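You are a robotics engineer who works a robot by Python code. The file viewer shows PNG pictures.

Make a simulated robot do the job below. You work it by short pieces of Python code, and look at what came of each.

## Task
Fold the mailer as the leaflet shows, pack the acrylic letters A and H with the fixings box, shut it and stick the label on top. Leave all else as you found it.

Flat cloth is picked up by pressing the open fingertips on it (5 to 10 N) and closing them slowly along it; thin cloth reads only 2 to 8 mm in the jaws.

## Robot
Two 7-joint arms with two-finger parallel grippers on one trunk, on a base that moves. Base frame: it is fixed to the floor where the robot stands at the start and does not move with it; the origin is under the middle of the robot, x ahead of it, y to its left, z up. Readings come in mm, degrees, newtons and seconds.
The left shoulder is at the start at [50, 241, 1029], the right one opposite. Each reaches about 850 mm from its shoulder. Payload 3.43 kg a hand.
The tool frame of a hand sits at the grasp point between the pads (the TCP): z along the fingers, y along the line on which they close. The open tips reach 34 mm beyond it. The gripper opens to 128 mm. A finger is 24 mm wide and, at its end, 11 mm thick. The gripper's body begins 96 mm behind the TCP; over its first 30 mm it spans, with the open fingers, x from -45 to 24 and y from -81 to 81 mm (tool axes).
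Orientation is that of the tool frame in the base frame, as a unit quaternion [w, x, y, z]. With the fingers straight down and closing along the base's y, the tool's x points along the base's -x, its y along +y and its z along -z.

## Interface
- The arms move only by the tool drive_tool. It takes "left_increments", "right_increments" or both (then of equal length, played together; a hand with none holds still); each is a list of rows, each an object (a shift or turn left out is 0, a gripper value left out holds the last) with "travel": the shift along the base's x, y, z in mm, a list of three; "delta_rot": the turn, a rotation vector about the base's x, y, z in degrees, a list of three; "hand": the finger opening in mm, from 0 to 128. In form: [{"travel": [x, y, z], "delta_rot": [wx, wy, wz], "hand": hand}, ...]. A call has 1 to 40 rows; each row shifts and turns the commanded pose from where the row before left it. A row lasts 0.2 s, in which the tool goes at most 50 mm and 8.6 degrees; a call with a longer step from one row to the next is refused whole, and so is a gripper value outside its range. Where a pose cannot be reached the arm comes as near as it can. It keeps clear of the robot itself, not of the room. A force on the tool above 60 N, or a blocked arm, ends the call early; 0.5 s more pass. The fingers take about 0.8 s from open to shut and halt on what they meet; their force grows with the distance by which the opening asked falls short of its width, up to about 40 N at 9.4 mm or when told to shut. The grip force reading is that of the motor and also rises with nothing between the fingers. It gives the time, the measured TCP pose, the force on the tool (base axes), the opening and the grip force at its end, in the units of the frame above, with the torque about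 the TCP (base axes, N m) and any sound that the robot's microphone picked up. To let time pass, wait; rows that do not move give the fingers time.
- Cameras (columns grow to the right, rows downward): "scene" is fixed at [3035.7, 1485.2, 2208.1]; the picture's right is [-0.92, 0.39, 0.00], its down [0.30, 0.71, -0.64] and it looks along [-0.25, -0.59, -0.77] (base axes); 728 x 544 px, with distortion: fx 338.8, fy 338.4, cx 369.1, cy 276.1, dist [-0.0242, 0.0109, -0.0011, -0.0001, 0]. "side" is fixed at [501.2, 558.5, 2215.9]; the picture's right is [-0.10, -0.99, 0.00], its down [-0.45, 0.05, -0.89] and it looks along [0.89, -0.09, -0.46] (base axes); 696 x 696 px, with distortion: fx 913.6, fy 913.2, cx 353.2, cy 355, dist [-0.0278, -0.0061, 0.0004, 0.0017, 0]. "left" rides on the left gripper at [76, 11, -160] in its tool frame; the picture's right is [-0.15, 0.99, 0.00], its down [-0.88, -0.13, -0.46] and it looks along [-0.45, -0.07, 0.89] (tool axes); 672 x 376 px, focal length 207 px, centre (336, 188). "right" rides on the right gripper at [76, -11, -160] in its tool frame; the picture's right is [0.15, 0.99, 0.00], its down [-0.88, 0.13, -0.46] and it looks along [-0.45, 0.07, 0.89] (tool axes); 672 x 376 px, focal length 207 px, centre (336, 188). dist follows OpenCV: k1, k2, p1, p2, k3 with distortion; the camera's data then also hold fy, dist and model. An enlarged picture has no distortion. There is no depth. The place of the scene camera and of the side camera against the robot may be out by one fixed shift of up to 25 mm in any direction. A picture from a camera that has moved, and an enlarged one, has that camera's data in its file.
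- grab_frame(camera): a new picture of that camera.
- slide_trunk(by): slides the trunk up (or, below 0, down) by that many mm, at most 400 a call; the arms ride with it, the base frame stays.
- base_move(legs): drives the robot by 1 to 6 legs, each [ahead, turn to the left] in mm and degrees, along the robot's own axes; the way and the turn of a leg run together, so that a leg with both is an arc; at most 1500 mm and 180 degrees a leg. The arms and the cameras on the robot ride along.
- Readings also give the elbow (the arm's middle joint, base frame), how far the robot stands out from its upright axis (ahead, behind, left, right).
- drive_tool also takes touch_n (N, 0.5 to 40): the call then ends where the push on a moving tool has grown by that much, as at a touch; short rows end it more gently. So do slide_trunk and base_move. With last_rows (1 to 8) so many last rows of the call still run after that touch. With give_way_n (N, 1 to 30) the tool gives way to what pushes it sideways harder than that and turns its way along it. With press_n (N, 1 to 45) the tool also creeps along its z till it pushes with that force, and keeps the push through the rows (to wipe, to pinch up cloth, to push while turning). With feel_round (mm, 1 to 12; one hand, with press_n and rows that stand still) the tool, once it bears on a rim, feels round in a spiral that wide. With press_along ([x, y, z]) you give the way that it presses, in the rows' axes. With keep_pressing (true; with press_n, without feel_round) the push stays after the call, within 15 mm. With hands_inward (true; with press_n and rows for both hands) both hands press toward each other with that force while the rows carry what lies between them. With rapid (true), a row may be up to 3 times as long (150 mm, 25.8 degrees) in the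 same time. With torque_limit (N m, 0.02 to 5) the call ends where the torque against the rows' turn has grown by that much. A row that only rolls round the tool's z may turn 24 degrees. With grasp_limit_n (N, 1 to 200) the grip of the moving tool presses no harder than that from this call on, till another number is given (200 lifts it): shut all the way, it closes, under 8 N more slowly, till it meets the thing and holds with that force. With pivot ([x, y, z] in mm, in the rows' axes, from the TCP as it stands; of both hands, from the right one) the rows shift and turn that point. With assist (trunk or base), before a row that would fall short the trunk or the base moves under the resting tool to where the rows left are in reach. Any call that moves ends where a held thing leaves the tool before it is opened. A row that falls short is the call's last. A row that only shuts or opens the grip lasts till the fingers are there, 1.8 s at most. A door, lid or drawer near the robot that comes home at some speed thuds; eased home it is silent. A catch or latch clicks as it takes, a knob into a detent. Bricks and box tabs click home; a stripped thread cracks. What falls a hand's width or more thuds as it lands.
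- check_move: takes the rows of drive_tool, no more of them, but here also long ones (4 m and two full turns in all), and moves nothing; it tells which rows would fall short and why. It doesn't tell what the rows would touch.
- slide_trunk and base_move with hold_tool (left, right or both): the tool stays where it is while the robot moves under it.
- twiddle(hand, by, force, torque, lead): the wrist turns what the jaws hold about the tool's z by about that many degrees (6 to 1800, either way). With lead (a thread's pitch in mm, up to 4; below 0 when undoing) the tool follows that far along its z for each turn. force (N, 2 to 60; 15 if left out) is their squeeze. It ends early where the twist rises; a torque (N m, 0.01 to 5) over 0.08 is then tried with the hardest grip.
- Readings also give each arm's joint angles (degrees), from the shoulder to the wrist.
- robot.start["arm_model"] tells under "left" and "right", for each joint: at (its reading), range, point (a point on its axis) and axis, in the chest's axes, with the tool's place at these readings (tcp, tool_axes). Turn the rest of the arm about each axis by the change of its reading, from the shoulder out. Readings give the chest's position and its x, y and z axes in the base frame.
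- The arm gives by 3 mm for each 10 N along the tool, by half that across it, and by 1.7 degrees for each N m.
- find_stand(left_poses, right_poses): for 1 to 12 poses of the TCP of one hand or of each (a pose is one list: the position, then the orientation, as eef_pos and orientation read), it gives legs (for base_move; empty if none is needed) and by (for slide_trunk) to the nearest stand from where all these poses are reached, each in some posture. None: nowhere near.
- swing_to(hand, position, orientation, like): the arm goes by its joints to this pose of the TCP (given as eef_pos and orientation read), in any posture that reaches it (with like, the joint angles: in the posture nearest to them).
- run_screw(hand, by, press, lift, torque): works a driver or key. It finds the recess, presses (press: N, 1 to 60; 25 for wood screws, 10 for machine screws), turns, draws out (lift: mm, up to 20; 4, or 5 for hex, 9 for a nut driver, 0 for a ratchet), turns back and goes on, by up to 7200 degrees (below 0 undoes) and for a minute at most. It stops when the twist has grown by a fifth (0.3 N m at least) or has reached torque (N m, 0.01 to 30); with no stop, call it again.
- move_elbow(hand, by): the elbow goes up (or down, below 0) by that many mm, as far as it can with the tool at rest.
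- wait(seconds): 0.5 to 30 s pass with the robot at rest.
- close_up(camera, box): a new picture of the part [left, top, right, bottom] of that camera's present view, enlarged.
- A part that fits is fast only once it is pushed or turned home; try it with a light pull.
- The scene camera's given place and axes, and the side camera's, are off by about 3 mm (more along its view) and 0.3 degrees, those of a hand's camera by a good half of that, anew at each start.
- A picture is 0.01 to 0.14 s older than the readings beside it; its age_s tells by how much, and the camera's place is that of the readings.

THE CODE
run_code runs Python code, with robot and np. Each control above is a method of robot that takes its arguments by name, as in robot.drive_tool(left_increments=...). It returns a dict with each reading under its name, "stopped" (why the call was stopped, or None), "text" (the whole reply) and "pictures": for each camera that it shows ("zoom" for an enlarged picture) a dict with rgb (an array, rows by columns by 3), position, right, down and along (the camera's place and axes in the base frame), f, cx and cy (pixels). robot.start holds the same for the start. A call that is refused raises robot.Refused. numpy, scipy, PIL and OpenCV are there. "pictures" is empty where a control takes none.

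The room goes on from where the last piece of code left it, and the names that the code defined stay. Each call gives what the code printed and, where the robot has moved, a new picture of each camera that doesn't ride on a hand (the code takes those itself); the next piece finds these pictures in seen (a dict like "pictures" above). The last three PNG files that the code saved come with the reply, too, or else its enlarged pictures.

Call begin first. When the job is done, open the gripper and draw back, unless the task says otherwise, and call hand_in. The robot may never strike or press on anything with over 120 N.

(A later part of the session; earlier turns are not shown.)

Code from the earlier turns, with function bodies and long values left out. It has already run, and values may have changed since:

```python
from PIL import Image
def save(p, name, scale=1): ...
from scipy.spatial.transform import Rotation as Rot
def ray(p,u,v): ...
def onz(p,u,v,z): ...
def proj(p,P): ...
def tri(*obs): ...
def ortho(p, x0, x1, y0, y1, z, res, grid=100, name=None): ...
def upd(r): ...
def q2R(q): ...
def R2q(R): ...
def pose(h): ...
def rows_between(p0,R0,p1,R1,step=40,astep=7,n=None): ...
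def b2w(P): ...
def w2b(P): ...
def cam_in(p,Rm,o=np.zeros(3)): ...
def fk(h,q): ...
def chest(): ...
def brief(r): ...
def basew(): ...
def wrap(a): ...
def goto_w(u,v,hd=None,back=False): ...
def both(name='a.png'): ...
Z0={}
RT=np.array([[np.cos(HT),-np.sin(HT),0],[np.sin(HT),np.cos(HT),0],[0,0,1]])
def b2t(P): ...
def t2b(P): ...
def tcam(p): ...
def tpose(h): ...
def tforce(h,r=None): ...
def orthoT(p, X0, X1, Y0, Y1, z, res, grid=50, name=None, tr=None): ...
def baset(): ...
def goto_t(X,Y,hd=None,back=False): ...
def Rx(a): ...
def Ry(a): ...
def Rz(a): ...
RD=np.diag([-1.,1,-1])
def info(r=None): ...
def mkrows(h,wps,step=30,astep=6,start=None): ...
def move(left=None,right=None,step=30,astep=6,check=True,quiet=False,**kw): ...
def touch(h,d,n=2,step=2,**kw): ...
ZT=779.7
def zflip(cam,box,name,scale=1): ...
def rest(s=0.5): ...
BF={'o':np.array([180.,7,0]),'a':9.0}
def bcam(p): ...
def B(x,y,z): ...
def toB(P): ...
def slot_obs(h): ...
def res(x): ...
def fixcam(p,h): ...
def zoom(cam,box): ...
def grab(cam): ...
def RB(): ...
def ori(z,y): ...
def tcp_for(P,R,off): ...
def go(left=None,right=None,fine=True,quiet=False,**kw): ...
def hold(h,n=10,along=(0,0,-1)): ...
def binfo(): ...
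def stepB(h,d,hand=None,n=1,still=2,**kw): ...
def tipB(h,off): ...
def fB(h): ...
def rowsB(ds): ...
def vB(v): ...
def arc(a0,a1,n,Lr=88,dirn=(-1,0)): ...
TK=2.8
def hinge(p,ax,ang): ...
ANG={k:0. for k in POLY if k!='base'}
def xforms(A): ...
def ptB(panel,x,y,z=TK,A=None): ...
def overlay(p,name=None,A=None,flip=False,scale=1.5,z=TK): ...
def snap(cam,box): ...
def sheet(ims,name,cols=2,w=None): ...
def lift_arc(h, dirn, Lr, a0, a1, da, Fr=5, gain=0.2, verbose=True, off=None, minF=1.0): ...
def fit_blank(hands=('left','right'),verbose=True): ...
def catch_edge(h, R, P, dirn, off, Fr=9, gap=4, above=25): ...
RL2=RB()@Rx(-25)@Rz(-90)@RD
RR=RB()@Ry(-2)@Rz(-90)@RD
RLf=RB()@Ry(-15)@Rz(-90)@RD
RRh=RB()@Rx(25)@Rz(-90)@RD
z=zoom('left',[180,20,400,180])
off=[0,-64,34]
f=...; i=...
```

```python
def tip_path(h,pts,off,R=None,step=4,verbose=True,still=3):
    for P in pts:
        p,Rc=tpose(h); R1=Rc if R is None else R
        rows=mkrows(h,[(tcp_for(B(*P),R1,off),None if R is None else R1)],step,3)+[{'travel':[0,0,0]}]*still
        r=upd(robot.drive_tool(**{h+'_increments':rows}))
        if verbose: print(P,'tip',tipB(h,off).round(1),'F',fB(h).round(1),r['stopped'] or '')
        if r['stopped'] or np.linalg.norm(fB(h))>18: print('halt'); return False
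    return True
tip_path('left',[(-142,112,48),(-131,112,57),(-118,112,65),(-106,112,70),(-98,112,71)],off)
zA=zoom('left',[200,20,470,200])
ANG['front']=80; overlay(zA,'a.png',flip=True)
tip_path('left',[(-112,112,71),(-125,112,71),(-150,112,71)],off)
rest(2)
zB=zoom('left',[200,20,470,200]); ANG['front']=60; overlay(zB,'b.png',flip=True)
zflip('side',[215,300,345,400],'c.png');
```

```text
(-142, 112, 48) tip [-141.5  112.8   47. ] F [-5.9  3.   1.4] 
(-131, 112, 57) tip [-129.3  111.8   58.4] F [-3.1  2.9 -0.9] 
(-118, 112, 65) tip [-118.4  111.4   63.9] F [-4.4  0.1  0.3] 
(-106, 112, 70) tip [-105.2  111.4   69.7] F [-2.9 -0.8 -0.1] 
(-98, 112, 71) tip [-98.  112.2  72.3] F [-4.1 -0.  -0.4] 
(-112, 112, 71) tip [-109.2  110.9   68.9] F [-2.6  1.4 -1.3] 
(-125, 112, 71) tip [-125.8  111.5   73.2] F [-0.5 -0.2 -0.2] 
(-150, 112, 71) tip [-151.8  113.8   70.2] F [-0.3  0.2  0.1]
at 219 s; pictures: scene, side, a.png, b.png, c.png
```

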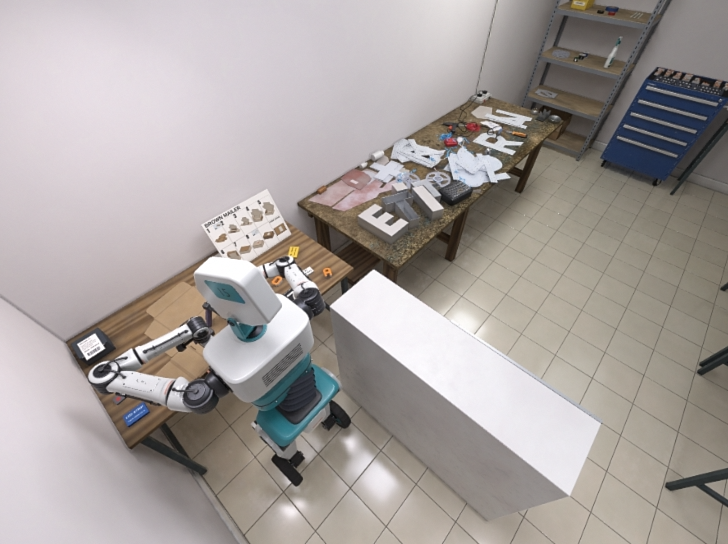

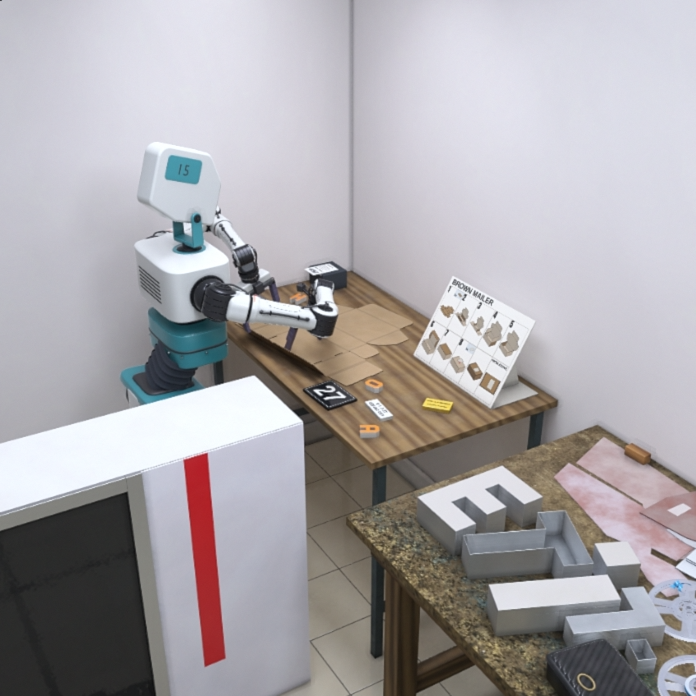

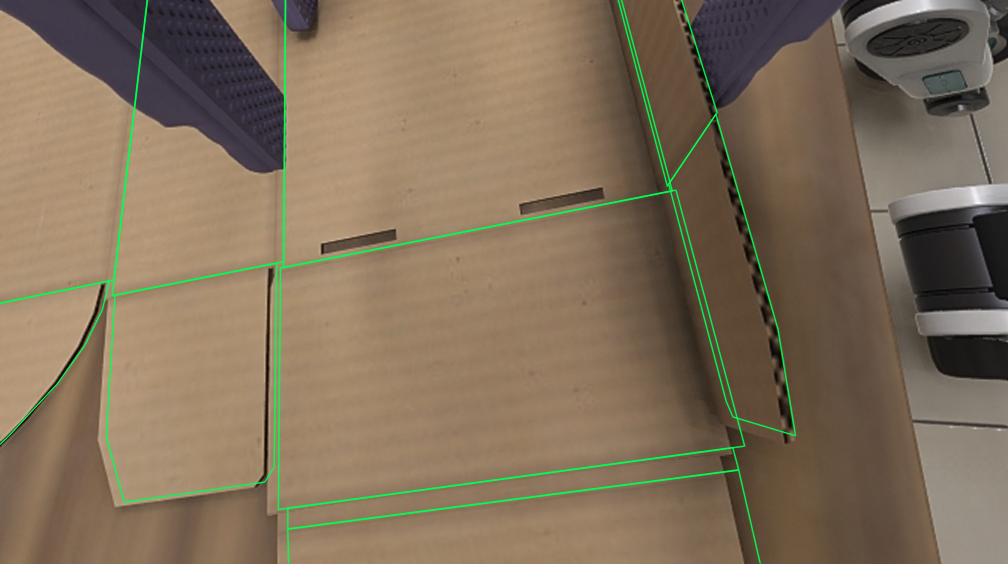

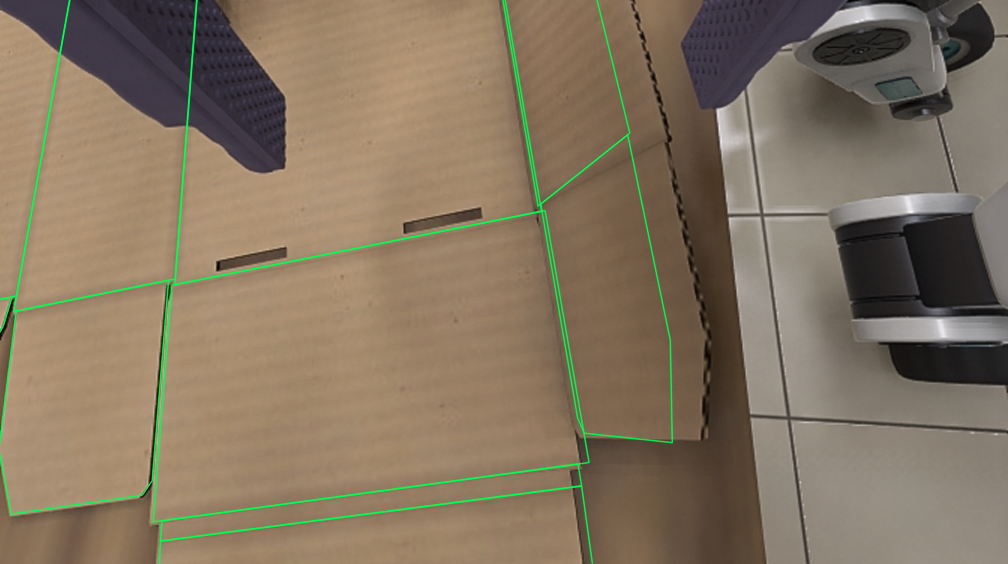

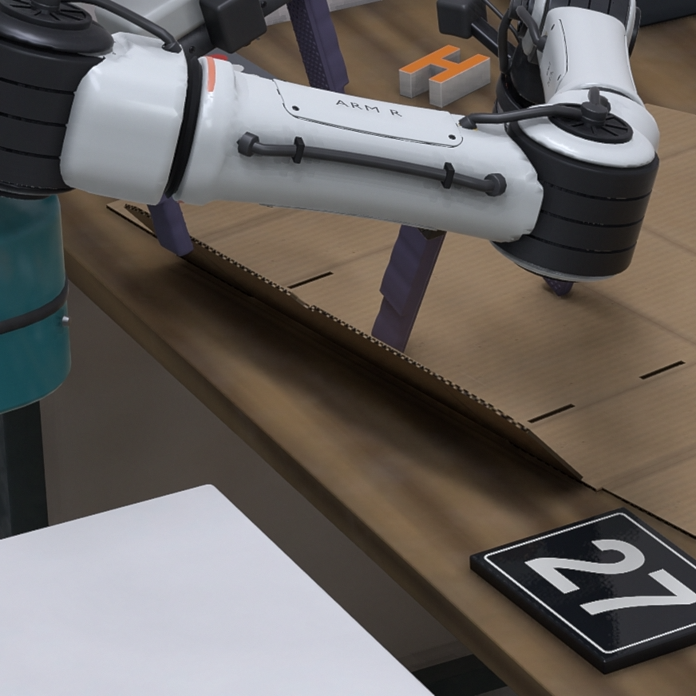

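```python
from scipy.ndimage import map_coordinates, gaussian_filter
def edge_score(p,panel,seg,A,n=60,side=3.2):
    tc=tcam(p); T=xforms(A)[panel]; t=np.linspace(0,1,n)[:,None]; xy=np.array(seg[0])*(1-t)+np.array(seg[1])*t
    out=[]
    for z in(TK/2-side,TK/2-0.7,TK/2,TK/2+0.7,TK/2+side):
        P=(T@np.c_[xy,np.full(n,z),np.ones(n)].T).T[:,:3]; P=P@RB().T+BF['o']+[0,0,ZT]; uv=proj(tc,P)
        out.append(map_coordinates(p['_g'],[uv[:,1],uv[:,0]],order=1,mode='constant',cval=np.nan))
    o=np.array(out); c=o[1:4].mean(0); s=np.minimum(o[0],o[4])-c
    return np.nanmean(s) if np.isfinite(s).sum()>10 else -99
def fit_angle(p,key,panel,seg,lo,hi,st=0.5):
    p['_g']=gaussian_filter(np.asarray(p['rgb']).astype(float).mean(2),1.0); sc=[]; aa=np.arange(lo,hi,st)
    for a in aa:
        A=dict(ANG); A[key]=a; sc.append(edge_score(p,panel,seg,A))
    k=int(np.argmax(sc)); return float(aa[k]),round(float(sc[k]),1)
fit_blank(('left',))
print(fit_angle(zB,'front','front',[(-174.5,60),(-174.5,128)],30,100), fit_angle(zA,'front','front',[(-174.5,60),(-174.5,128)],30,100))
RV=RB()@Rz(-90)@RD
go(left=[(B(-93,105,120+34),RV),(B(-93,105,55+34),RV)],quiet=True,step=15)
rows=rowsB([[0.8,0,0]]*10+[[0,0,0]]*3)
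for i in range(10): rows[i]['hand']=float(120-12*(i+1))
r=upd(robot.drive_tool(left_increments=rows,grasp_limit_n=25)); info(); binfo()
stepB('right',[0,-5,20],n=3)
go(right=[(B(0,-130,170),RB()@Rx(10)@Rz(-90)@RD)])
L,Rg=both()
```

```text
blank [187.48   6.63  10.76] n 2 rms 0.26437767649939975
(49.5, 32.4) (93.0, 14.1)
t=229.1 stop=None
 left: tcp=[ 85.6  94.7 868.4] z=[-0.01  0.   -1.  ] y=[ 0.98  0.18 -0.01] F=[-2.9 -0.1  0.9] w=2.5 ff=24.3 el=[  17.  385. 1148.] q=[90, 34, -98, 116, 87, -83, 0]
 right: tcp=[187.3   2.2 819.5] z=[-0.08  0.42 -0.9 ] y=[ 0.98  0.18 -0.  ] F=[ 0.3 -1.9 20. ] w=127.6 ff=0.1 el=[  59. -357. 1058.] q=[72, 23, -85, 85, -90, 66, -41]
  B left tcp [-83.6 105.5  88.7] tip [-83.8 105.7  54.7] F [-2.9  0.5  0.9] w 2.5
  B right tcp [-1.  -4.3 39.8] tip [-1.  10.3  9.1] F [-0.  -1.9 20. ] w 127.6
t=233.4 stop=None
 left: tcp=[ 87.9  94.3 868.8] z=[ 0.  0. -1.] y=[0.98 0.18 0.  ] F=[1.1 0.  1.4] w=2.5 ff=24.2 el=[  17.  385. 1148.] q=[90, 34, -98, 116, 86, -83, 1]
 right: tcp=[ 211.6 -122.2  949.5] z=[-0.04  0.17 -0.98] y=[ 0.98  0.19 -0.  ] F=[0.2 0.2 0. ] w=128.0 ff=0.0 el=[  50. -409. 1143.] q=[89, 33, -82, 90, -84, 90, -41]
at 233 s; pictures: scene, side, a.png
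```

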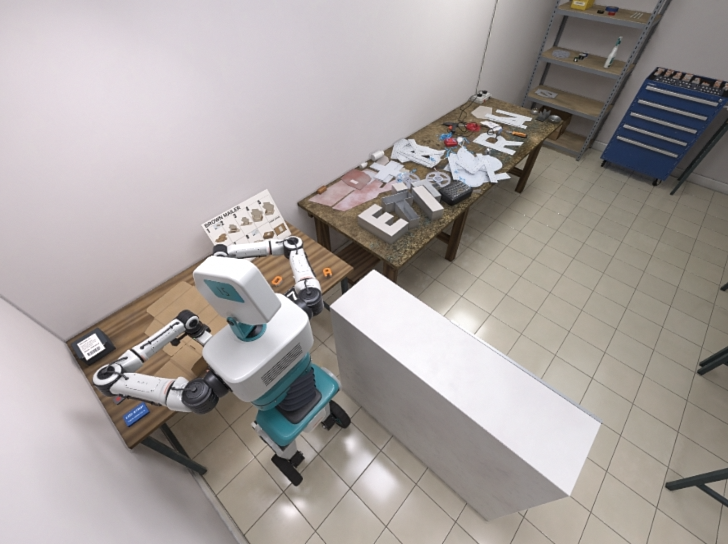

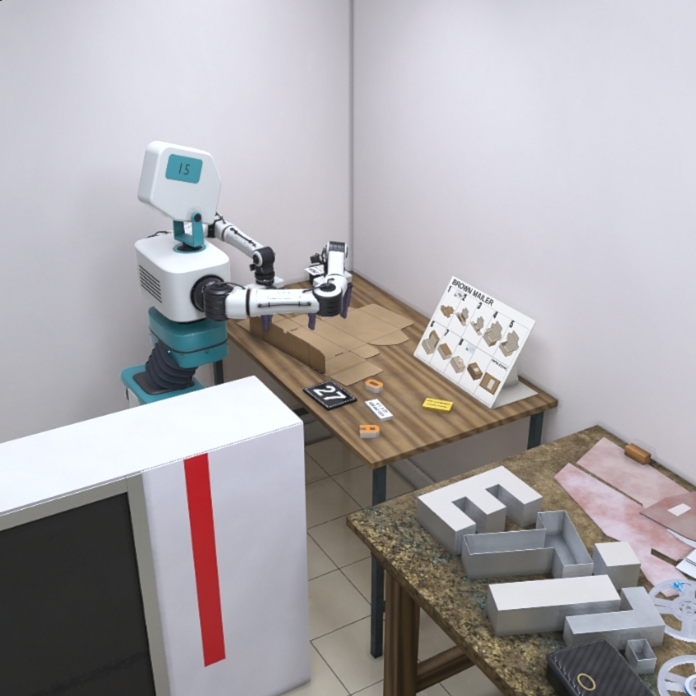

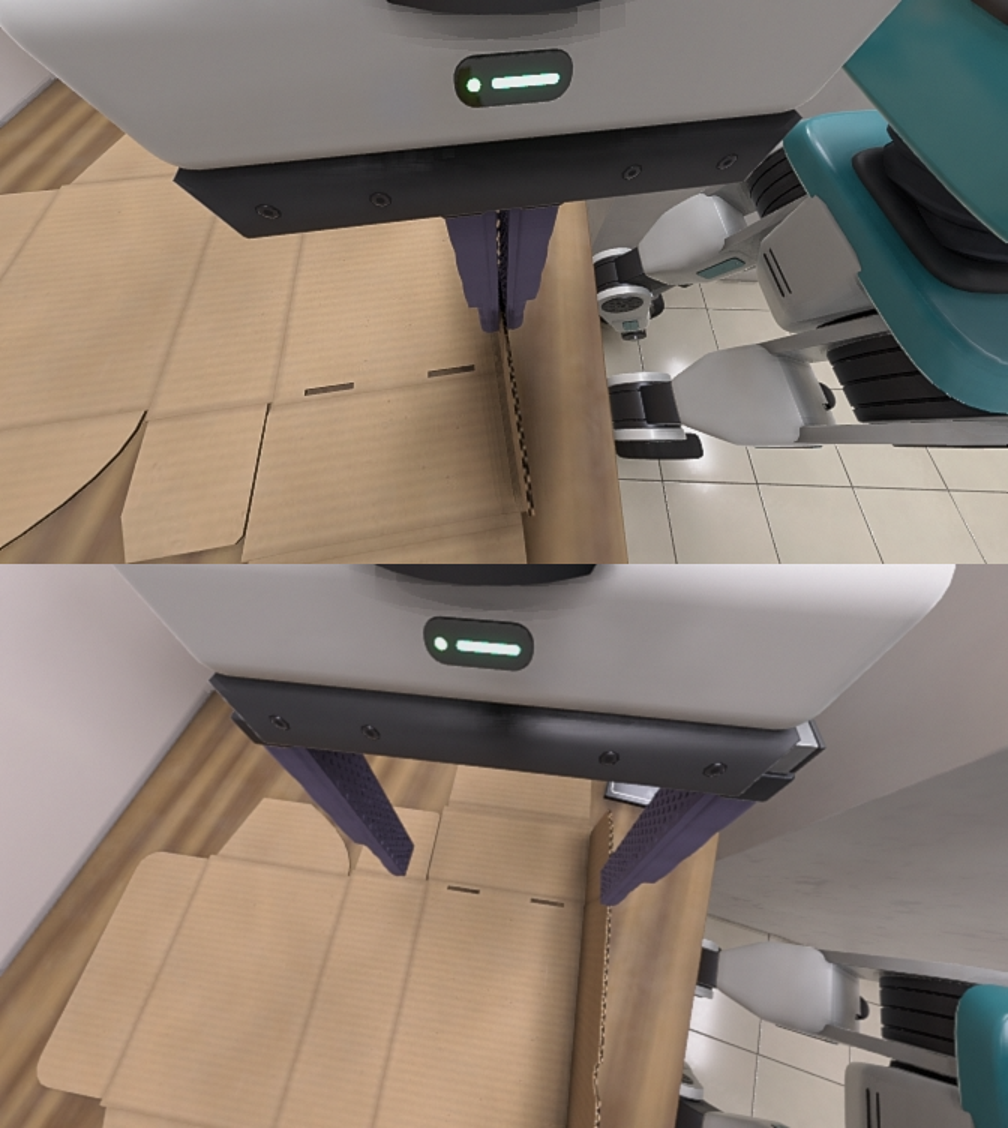

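```python
def rot_rows(h,PB,axB,deg,da=2.5,start=None):
    p,R=start or tpose(h); c=B(*PB); ax=RB()@np.array(axB,float); n=max(1,int(np.ceil(abs(deg)/da))); rows=[]; D=Rot.from_rotvec(ax*deg/n,degrees=True)
    for i in range(n):
        p1=c+D.apply(p-c); rows.append({'travel':[float(x) for x in RT@(p1-p)],'delta_rot':[float(x) for x in RT@ax*deg/n]}); p=p1
    return rows
def rot_about(h,PB,axB,deg,da=2.5,still=3,**kw):
    rows=rot_rows(h,PB,axB,deg,da)+[{'travel':[0,0,0]}]*still
    t=robot.check_move(**{h+'_increments':rows})['text']
    if not t.startswith('every'): print(t); raise RuntimeError('reach')
    r=upd(robot.drive_tool(**{h+'_increments':rows},**kw))
    print('rot',deg,'F',fB(h).round(1),'M',(np.array(r[h+'_torque'])@RT@RB()).round(2),'w',r[h+'_gripper_width'],'el',b2t(r['left_elbow']).round(),r['stopped'] or ''); return r
fit_blank()
hp=(toB(tpose('left')[0])[0],105,1.4); print(hp)
for d in(10,11,11): rot_about('left',hp,(0,1,0),d)
z=zoom('left',[200,20,470,200]); ANG['front']=122; overlay(z,'a.png',flip=True)
for d in(-16,-16): rot_about('left',hp,(0,1,0),d)
stepB('left',[0,0,0],hand=50,still=4); stepB('left',[0,0,50],n=3); rest(2)
fit_blank()
z=zoom('left',[200,20,470,200]); a=fit_angle(z,'front','front',[(-174.5,60),(-174.5,128)],60,110); print(a); ANG['front']=a[0]; overlay(z,'b.png',flip=True);
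```

```text
blank [189.85   6.31  10.59] n 4 rms 0.470034233245224
(np.float64(-84.00040420804322), 105, 1.4)
rot 10 F [-0.1  0.7  2.9] M [ 0.19 -0.17 -0.04] w 2.5 el [  17.  377. 1139.] 
rot 11 F [ 0.6 -0.8  2.7] M [ 0.16 -0.15 -0.04] w 2.5 el [  29.  357. 1123.] 
rot 11 F [0.3 1.3 5.2] M [ 0.11 -0.08  0.  ] w 2.5 el [  39.  330. 1104.] 
rot -16 F [ 0.4 -0.8  3.2] M [ 0.15 -0.06  0.02] w 2.5 el [  22.  368. 1128.] 
rot -16 F [0.7 0.5 2. ] M [ 0.15 -0.08 -0.02] w 2.5 el [  17.  383. 1147.] 
blank [190.29   8.12  11.17] n 4 rms 0.6624700100776579
(93.0, 11.9)
at 248 s; pictures: scene, side, a.png, b.png
```

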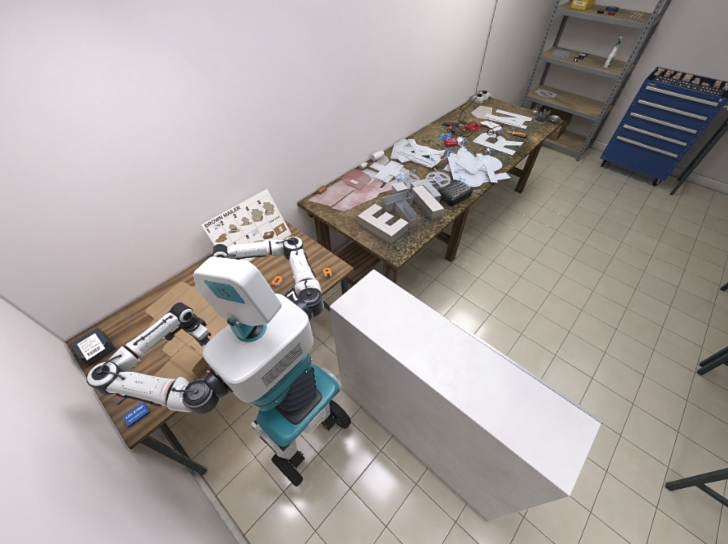

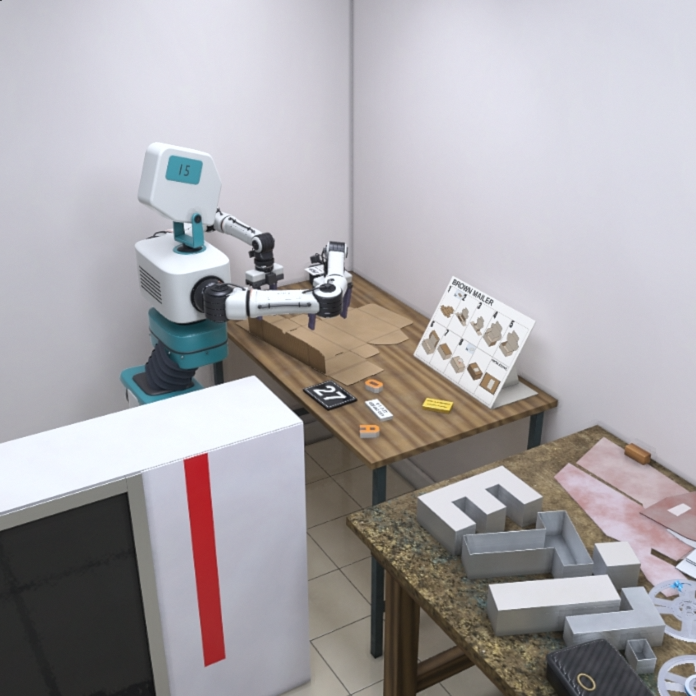

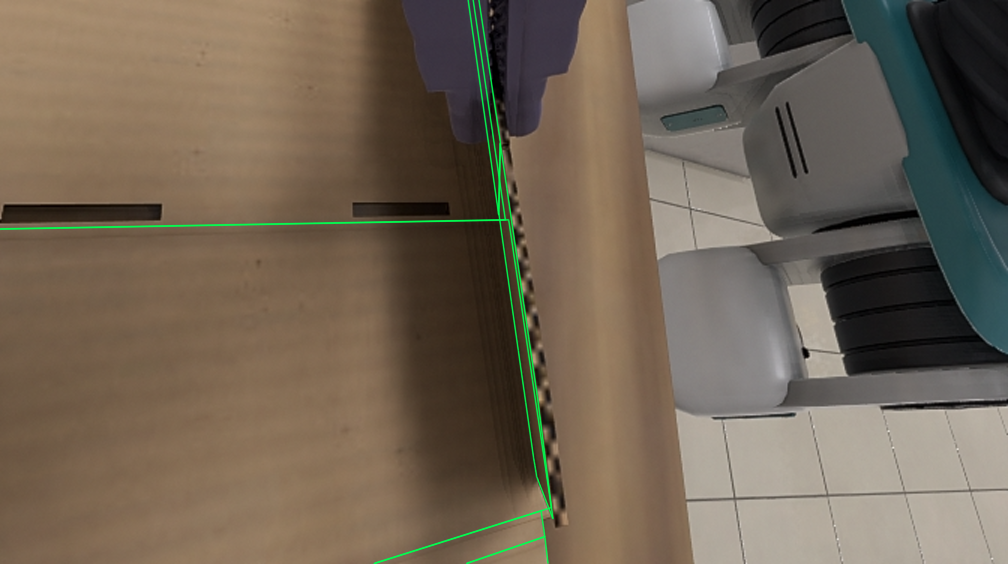

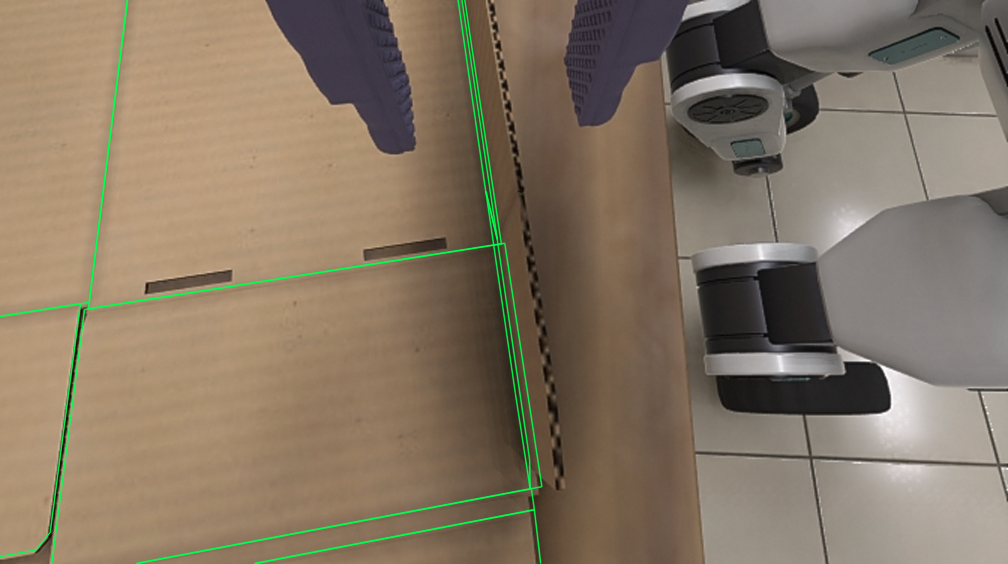

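```python
from scipy.ndimage import gaussian_filter1d
def edge_score(p,panel,seg,A):
    tc=tcam(p); T=xforms(A)[panel]; n=int(np.linalg.norm(np.subtract(seg[0],seg[1]))*2); t=np.linspace(0,1,n)[:,None]; xy=np.array(seg[0])*(1-t)+np.array(seg[1])*t
    s=[]
    for z in(TK/2-0.6,TK/2+0.6):
        P=(T@np.c_[xy,np.full(n,z),np.ones(n)].T).T[:,:3]; P=P@RB().T+BF['o']+[0,0,ZT]; uv=proj(tc,P)
        g=map_coordinates(p['_g'],[uv[:,1],uv[:,0]],order=1,mode='constant',cval=np.nan); g=g[np.isfinite(g)]
        if len(g)<30: return -99
        s.append(np.percentile(np.abs(g-gaussian_filter1d(g,7)),55))
    return float(np.sqrt(s[0]*s[1]))
def fit_angle(p,key,panel,seg,lo,hi,st=0.25):
    p['_g']=gaussian_filter(np.asarray(p['rgb']).astype(float).mean(2),0.6); sc=[]; aa=np.arange(lo,hi,st)
    for a in aa:
        A=dict(ANG); A[key]=a; sc.append(edge_score(p,panel,seg,A))
    k=int(np.argmax(sc)); return float(aa[k]),round(float(sc[k]),1)
a=fit_angle(z,'front','front',[(-174.5,60),(-174.5,128)],60,110); print(a)
rest(20)
z=zoom('left',[200,20,470,200]); a=fit_angle(z,'front','front',[(-174.5,60),(-174.5,128)],60,110); print(a); ANG['front']=a[0]; overlay(z,'a.png',flip=True);
z2=zoom('right',[180,0,450,180]); print(fit_angle(z2,'front','front',[(-174.5,-15),(-174.5,-100)],60,110)); overlay(z2,'b.png',flip=True);
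```

```text
(86.25, 20.9)
(86.25, 20.6)
(85.75, 20.1)
at 268 s; pictures: scene, side, a.png, b.png
```

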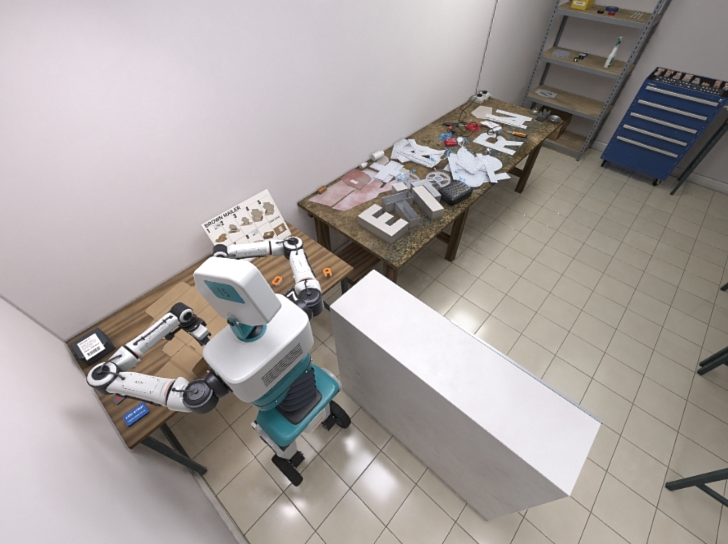

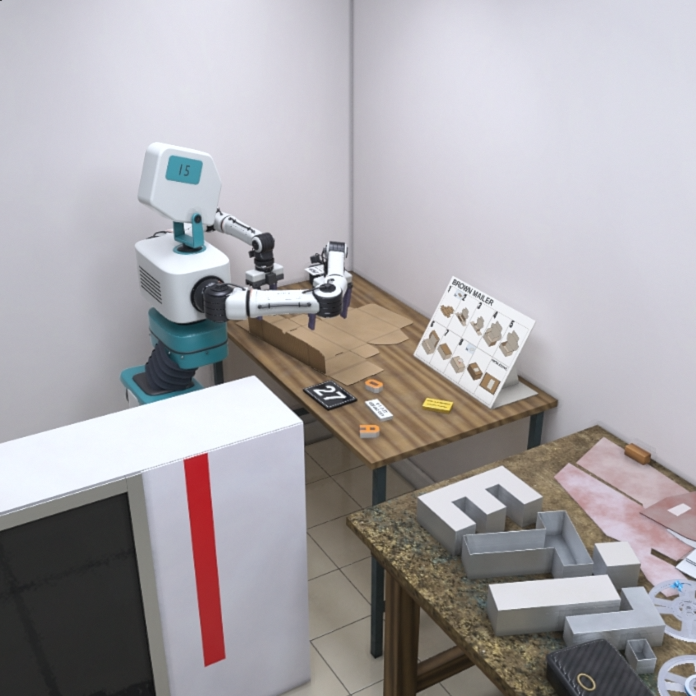

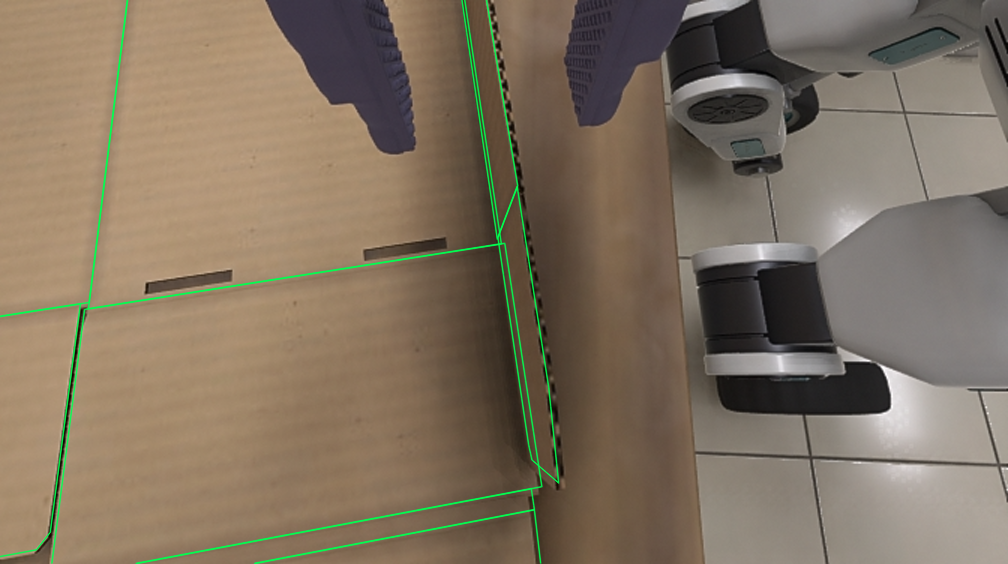

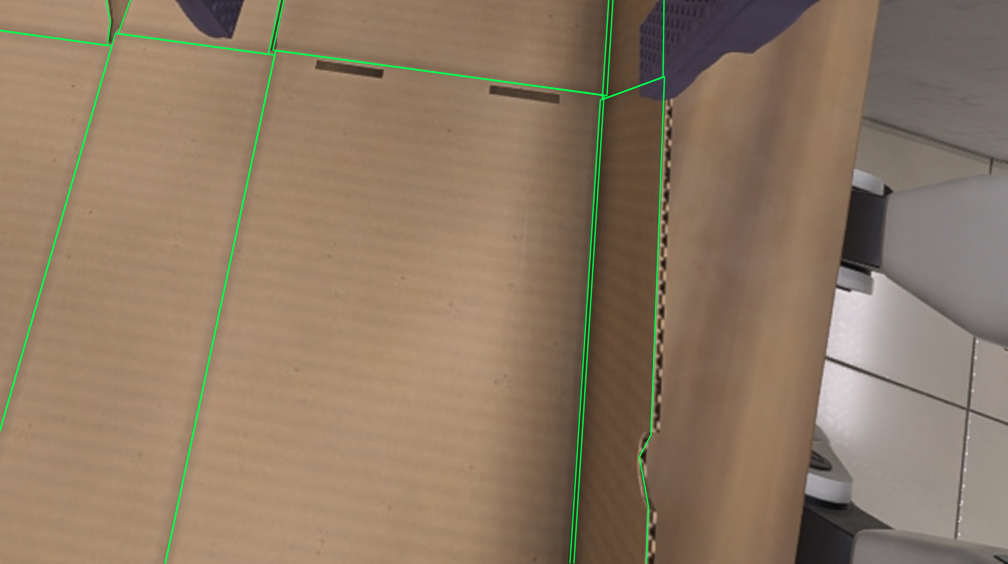

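```python
a=orthoT(Z0['sc_left'],-20,720,250,580,783,0.8,50); b=orthoT(Z0['sc_right'],-20,720,-760,-200,783,0.8,50)
Image.fromarray(np.hstack([a,b])).save('a.png')
# gripper rail corners as seen by its own camera, in the tool frame (plane x=24)
g=grab('left'); p,R=pose('left')
for n,(u,v) in [('rail low L',(250,237)),('rail low R',(745,182)),('rail up L',(175,180)),('rail up R',(802,117))]:
    o,d=ray(g,671-u/1.5,375-v/1.5); o=(o-p)@R; d=d@R; print(n,o+d*(24-o[0])/d[0], o+d*(-96-o[2])/d[2])
zflip('side',[215,225,365,375],'b.png',1.5);
```

```text
rail low L [ 24.    61.03 -97.23] [ 22.98  62.08 -96.  ]
rail low R [ 24.   -63.43 -97.36] [ 22.87 -65.05 -96.  ]
rail up L [  24.     61.72 -115.37] [  1.11  85.76 -96.  ]
rail up R [  24.    -62.24 -116.  ] [  0.01 -96.   -96.  ]
at 268 s; pictures: a.png, b.png
```

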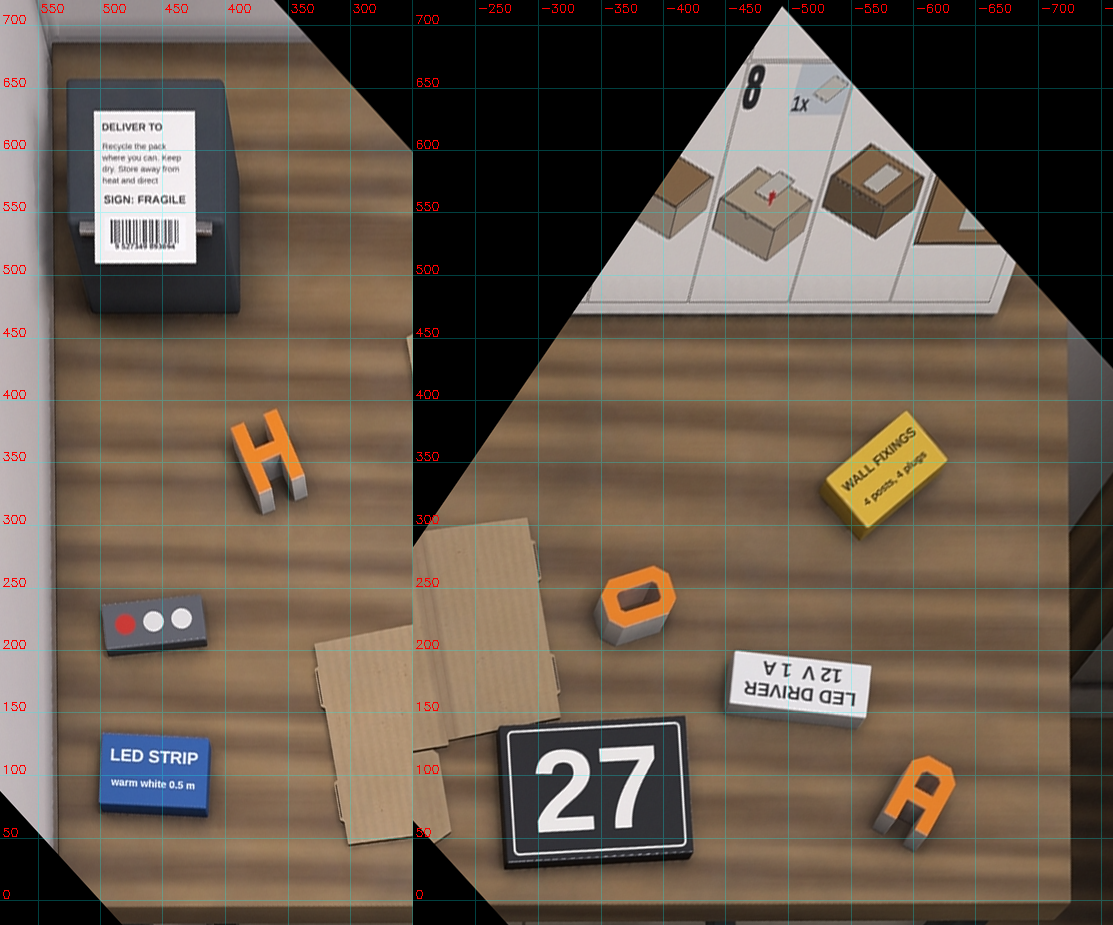

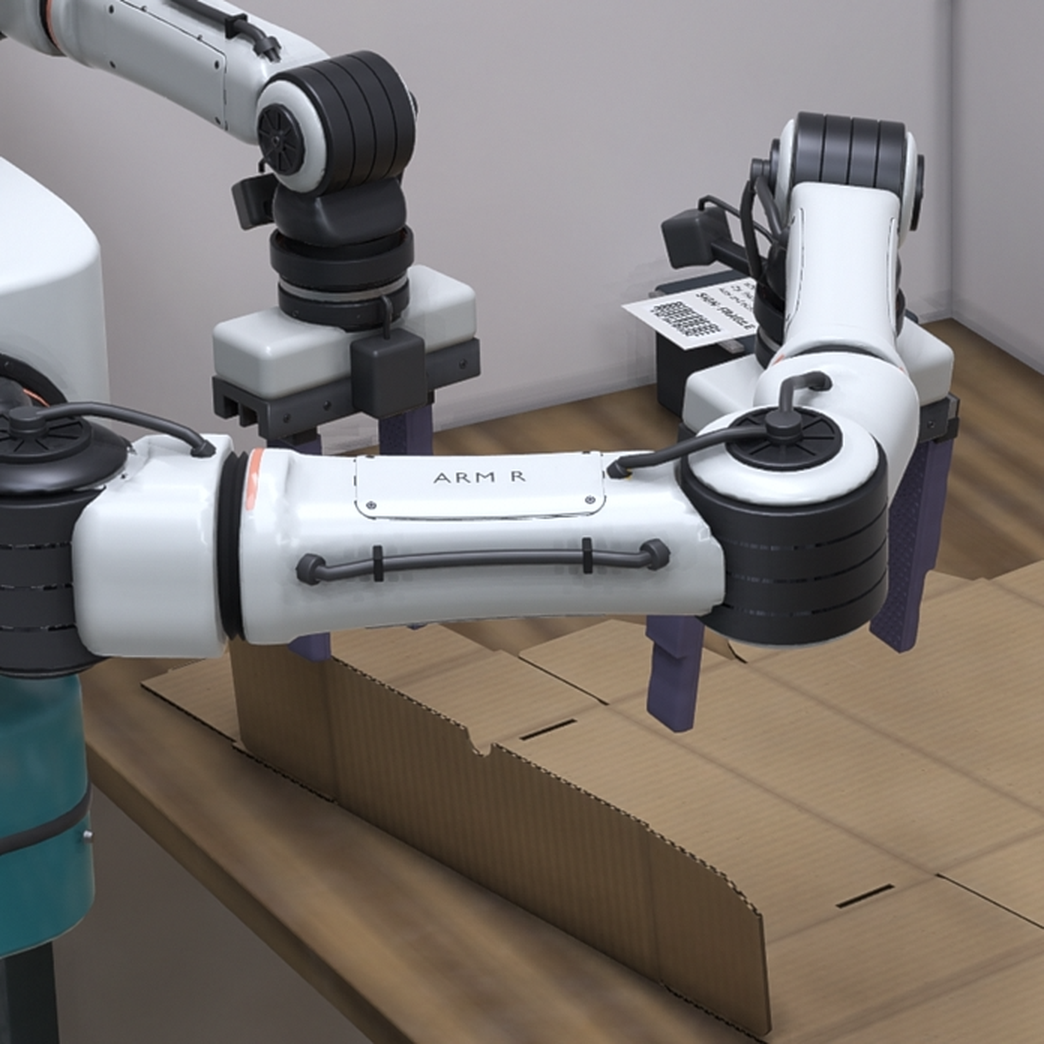

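```python
stepB('left',[0,0,90],n=4); stepB('right',[0,0,60],n=3)
r=upd(robot.slide_trunk(by=-80)); rest(); info()
BF1=dict(BF); BF['o']=np.array([150.,62,0]); BF['a']=3.
RP=RB()@Rz(8)@Rx(80)@Rz(-90)@RD; print(RP[:,2]@RB())
tipoff=[0,0,34]
wps=[(tcp_for(B(150,-215,150),RP,tipoff),RP),(tcp_for(B(178,-225,45),RP,tipoff),RP),(tcp_for(B(160,-90,42),RP,tipoff),RP),(tcp_for(B(98,-90,70),RP,tipoff),RP)]
print(robot.check_move(right_increments=mkrows('right',wps,45,8))['text'])
PUSH=wps; BF2=dict(BF); BF.update(BF1)
```

```text
t=272.7 stop=None
 left: tcp=[ 85.6  93.6 925.5] z=[-0.01 -0.01 -1.  ] y=[ 0.98  0.19 -0.01] F=[0.7 0.2 1. ] w=49.4 ff=0.0 el=[   6.  385. 1132.] q=[104, 34, -88, 114, 105, -94, -1]
 right: tcp=[ 211.6 -121.8  927.8] z=[-0.04  0.17 -0.98] y=[ 0.98  0.19 -0.  ] F=[ 0.5 -0.3 -0.2] w=128.0 ff=0.2 el=[  53. -400. 1091.] q=[94, 32, -79, 88, -80, 96, -41]
[-0.14  0.98 -0.17]
right hand would fall short: row 10, 11, 12 (row 10: the arm is stretched; short by 28.0 mm and 0.0 degrees; another posture of the arm reaches the last pose; with assist the robot looks for a place from which the rows are in reach)
at 273 s; pictures: scene, side
```

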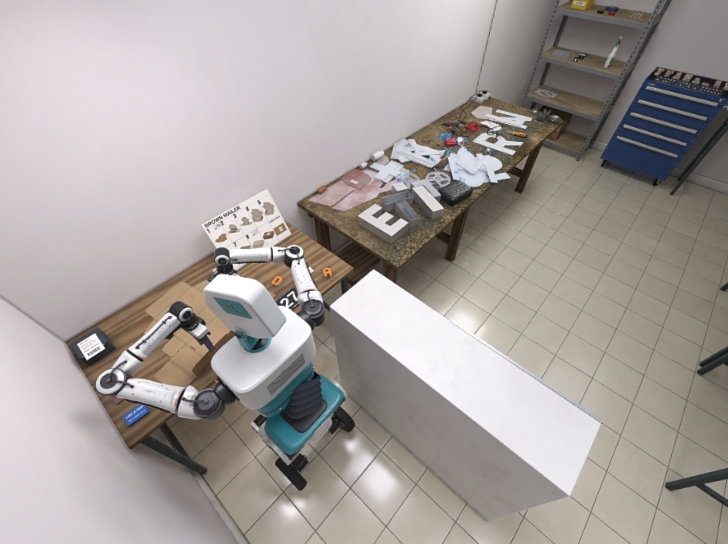

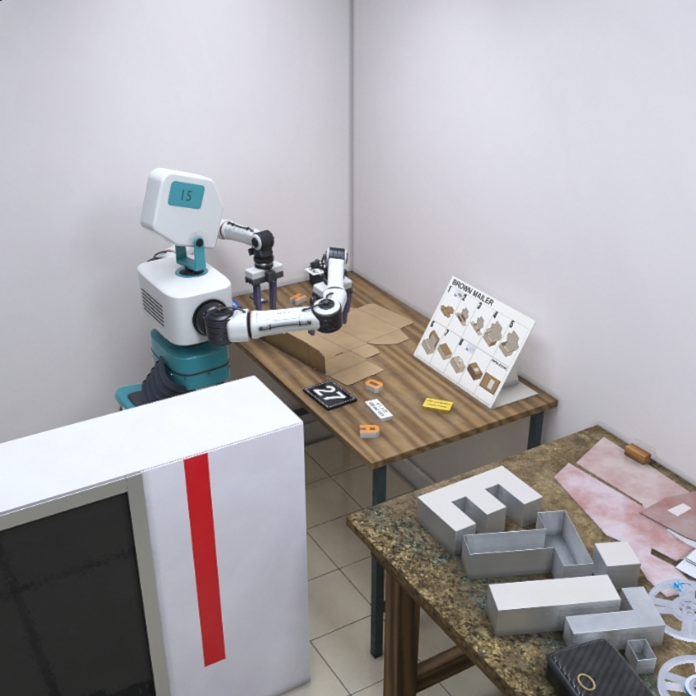

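```python
go(left=[([95,60,965],None)],right=[([150,-190,980],None,0)],quiet=True)
r=upd(robot.base_move(legs=[[62,0]])); print(r['stopped'],baset()); rest()
fit_blank()
RG=RB()@Ry(-4)@Rz(-90)@RD
P=ptB('front',-86.5-42,32,1.4); print(P)
go(left=[(tcp_for(B(P[0]-6,32,125),RG,tipoff),RG,40)],right=[(tcp_for(B(100,-150,190),RP,tipoff),RB()@Rx(45)@Rz(-90)@RD)])
print(robot.check_move(right_increments=mkrows('right',PUSH,45,8))['text'])
go(left=[(tcp_for(B(*P),RG,tipoff),RG)],quiet=True,step=15)
stepB('left',[0,0,0],hand=0,still=6,grasp_limit_n=30); binfo()
L,Rg=both()
```

```text
None [-223.75  -24.07    2.55]
blank [191.66   8.41  10.47] n 4 rms 0.3256012459941602
[-89.25  32.    43.31]
t=280.5 stop=None
 left: tcp=[ 91.   20.8 938.8] z=[ 0.07  0.02 -1.  ] y=[0.98 0.18 0.07] F=[-0.6  0.7  0. ] w=39.6 ff=0.0 el=[  95.  318. 1159.] q=[108, 20, -85, 119, 106, -93, 18]
 right: tcp=[ 323.5 -154.3  975.9] z=[-0.14  0.7  -0.7 ] y=[ 0.98  0.19 -0.01] F=[-0.4  0.1 -1.2] w=0.2 ff=29.3 el=[  95. -437. 1051.] q=[85, 39, -65, 67, -60, 92, -65]
every row is in reach
  B left tcp [-89.6  31.8  76.7] tip [-87.1  31.7  42.8] F [-0.4  0.8  0.7] w 2.7
  B right tcp [ 100.1 -184.1  196.2] tip [  99.8 -160.   172.2] F [-0.3  0.2  0.1] w 0.2
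at 287 s; pictures: scene, side, a.png
```

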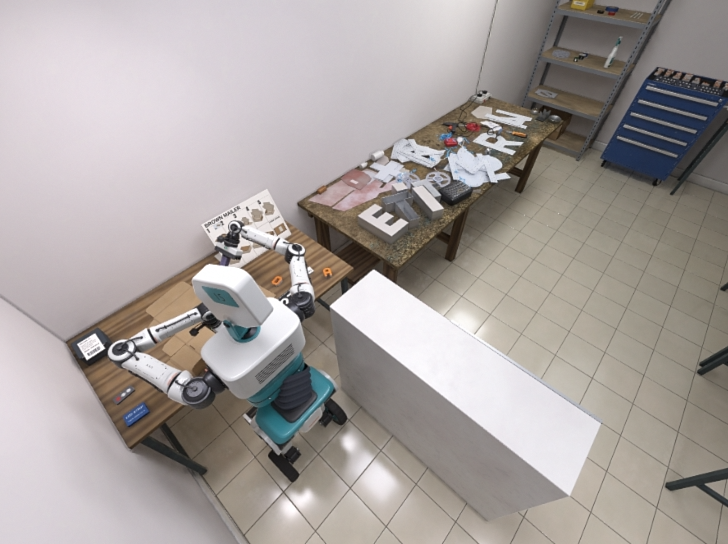

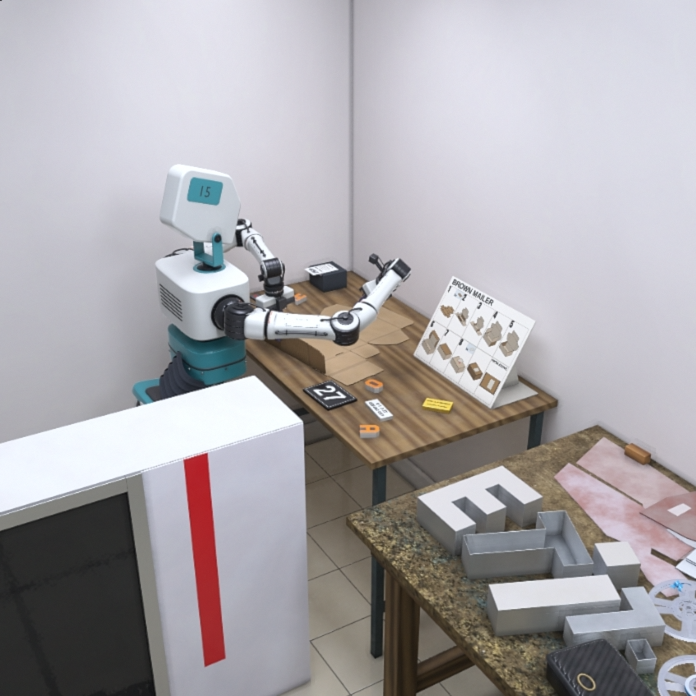

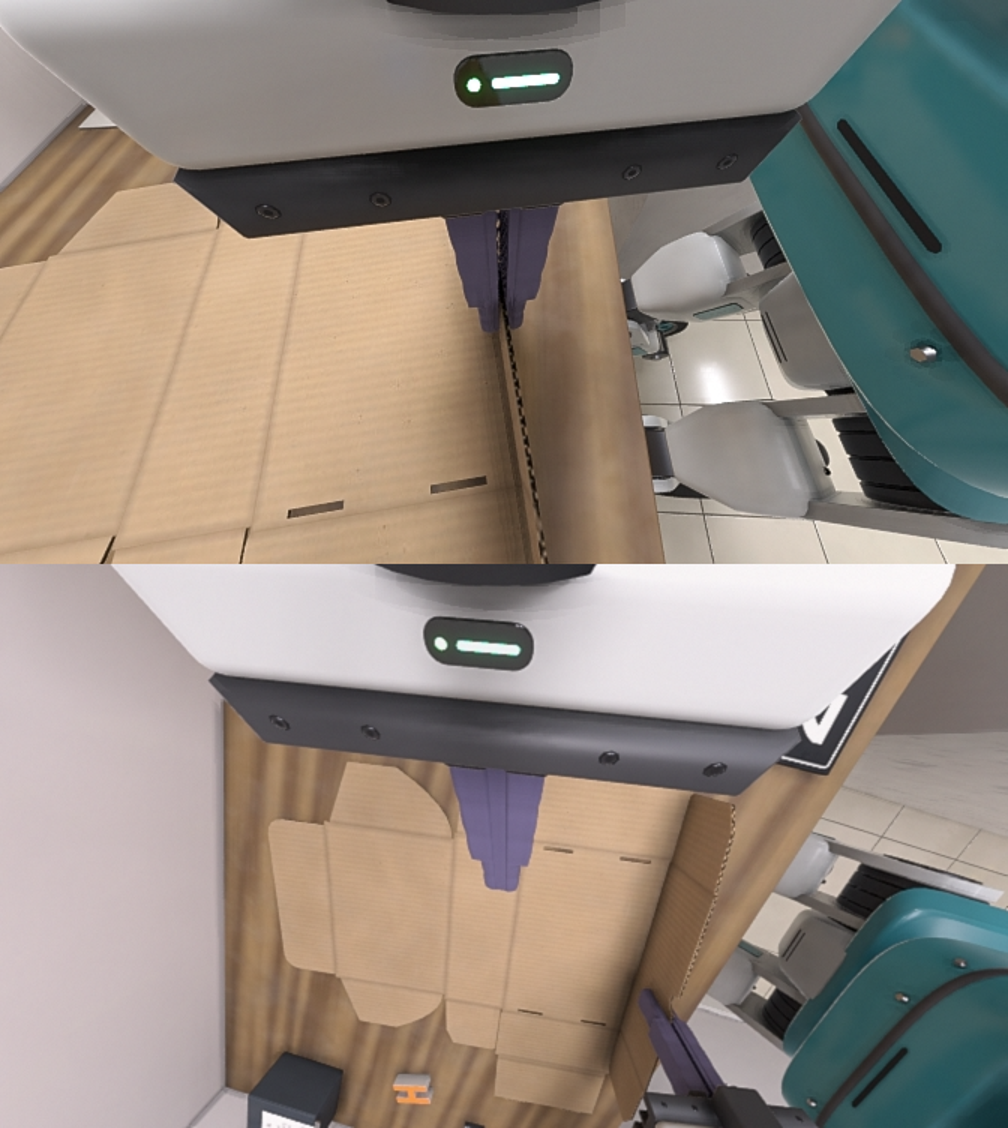

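```python
go(right=[(tpose('right')[0]+[0,-40,30],None)],quiet=True)
def H(R,p):
    T=np.eye(4); T[:3,:3]=R; T[:3,3]=p; return T
def HB(): return H(RB(),B(0,0,0))
p,R=tpose('left'); GRIP=np.linalg.inv(HB())@H(R,p)
rot_about('left',(425,32,0),(0,1,0),9,da=0.8)
zflip('side',[215,225,445,415],'a.png');
rot_about('left',(425,32,0),(0,1,0),9,da=0.8)
BF1=dict(BF); BF.update(BF2)
TL=HB()@H(np.eye(3),[-80,0,158])@H(Ry(18),[0,0,0])@H(np.eye(3),[86.5,0,0])
G=TL@GRIP
go(left=[(G[:3,3],G[:3,:3])],step=6,astep=1,fine=False)
zflip('side',[215,225,445,415],'b.png'); L,Rg=both('c.png')
```

```text
rot 9 F [-0.5  0.7 -1. ] M [-0.02  0.01 -0.04] w 2.7 el [  94.  325. 1142.] 
rot 9 F [-0.7 -0.1 -0.2] M [ 0.   -0.01  0.04] w 2.7 el [  93.  314. 1166.] 
t=298.7 stop=None
 left: tcp=[  90.    89.6 1009.7] z=[-0.24 -0.01 -0.97] y=[ 0.97  0.05 -0.24] F=[-0.5 -0.2 -0.8] w=2.7 ff=31.1 el=[  69.  374. 1161.] q=[108, 31, -79, 108, 126, -105, -5]
 right: tcp=[ 322.8 -193.1 1005. ] z=[-0.14  0.7  -0.7 ] y=[ 0.98  0.19 -0.01] F=[-0.5 -0.1  0.5] w=0.2 ff=29.7 el=[  87. -448. 1066.] q=[88, 41, -64, 64, -59, 98, -67]
at 299 s; pictures: scene, side, a.png, b.png, c.png
```

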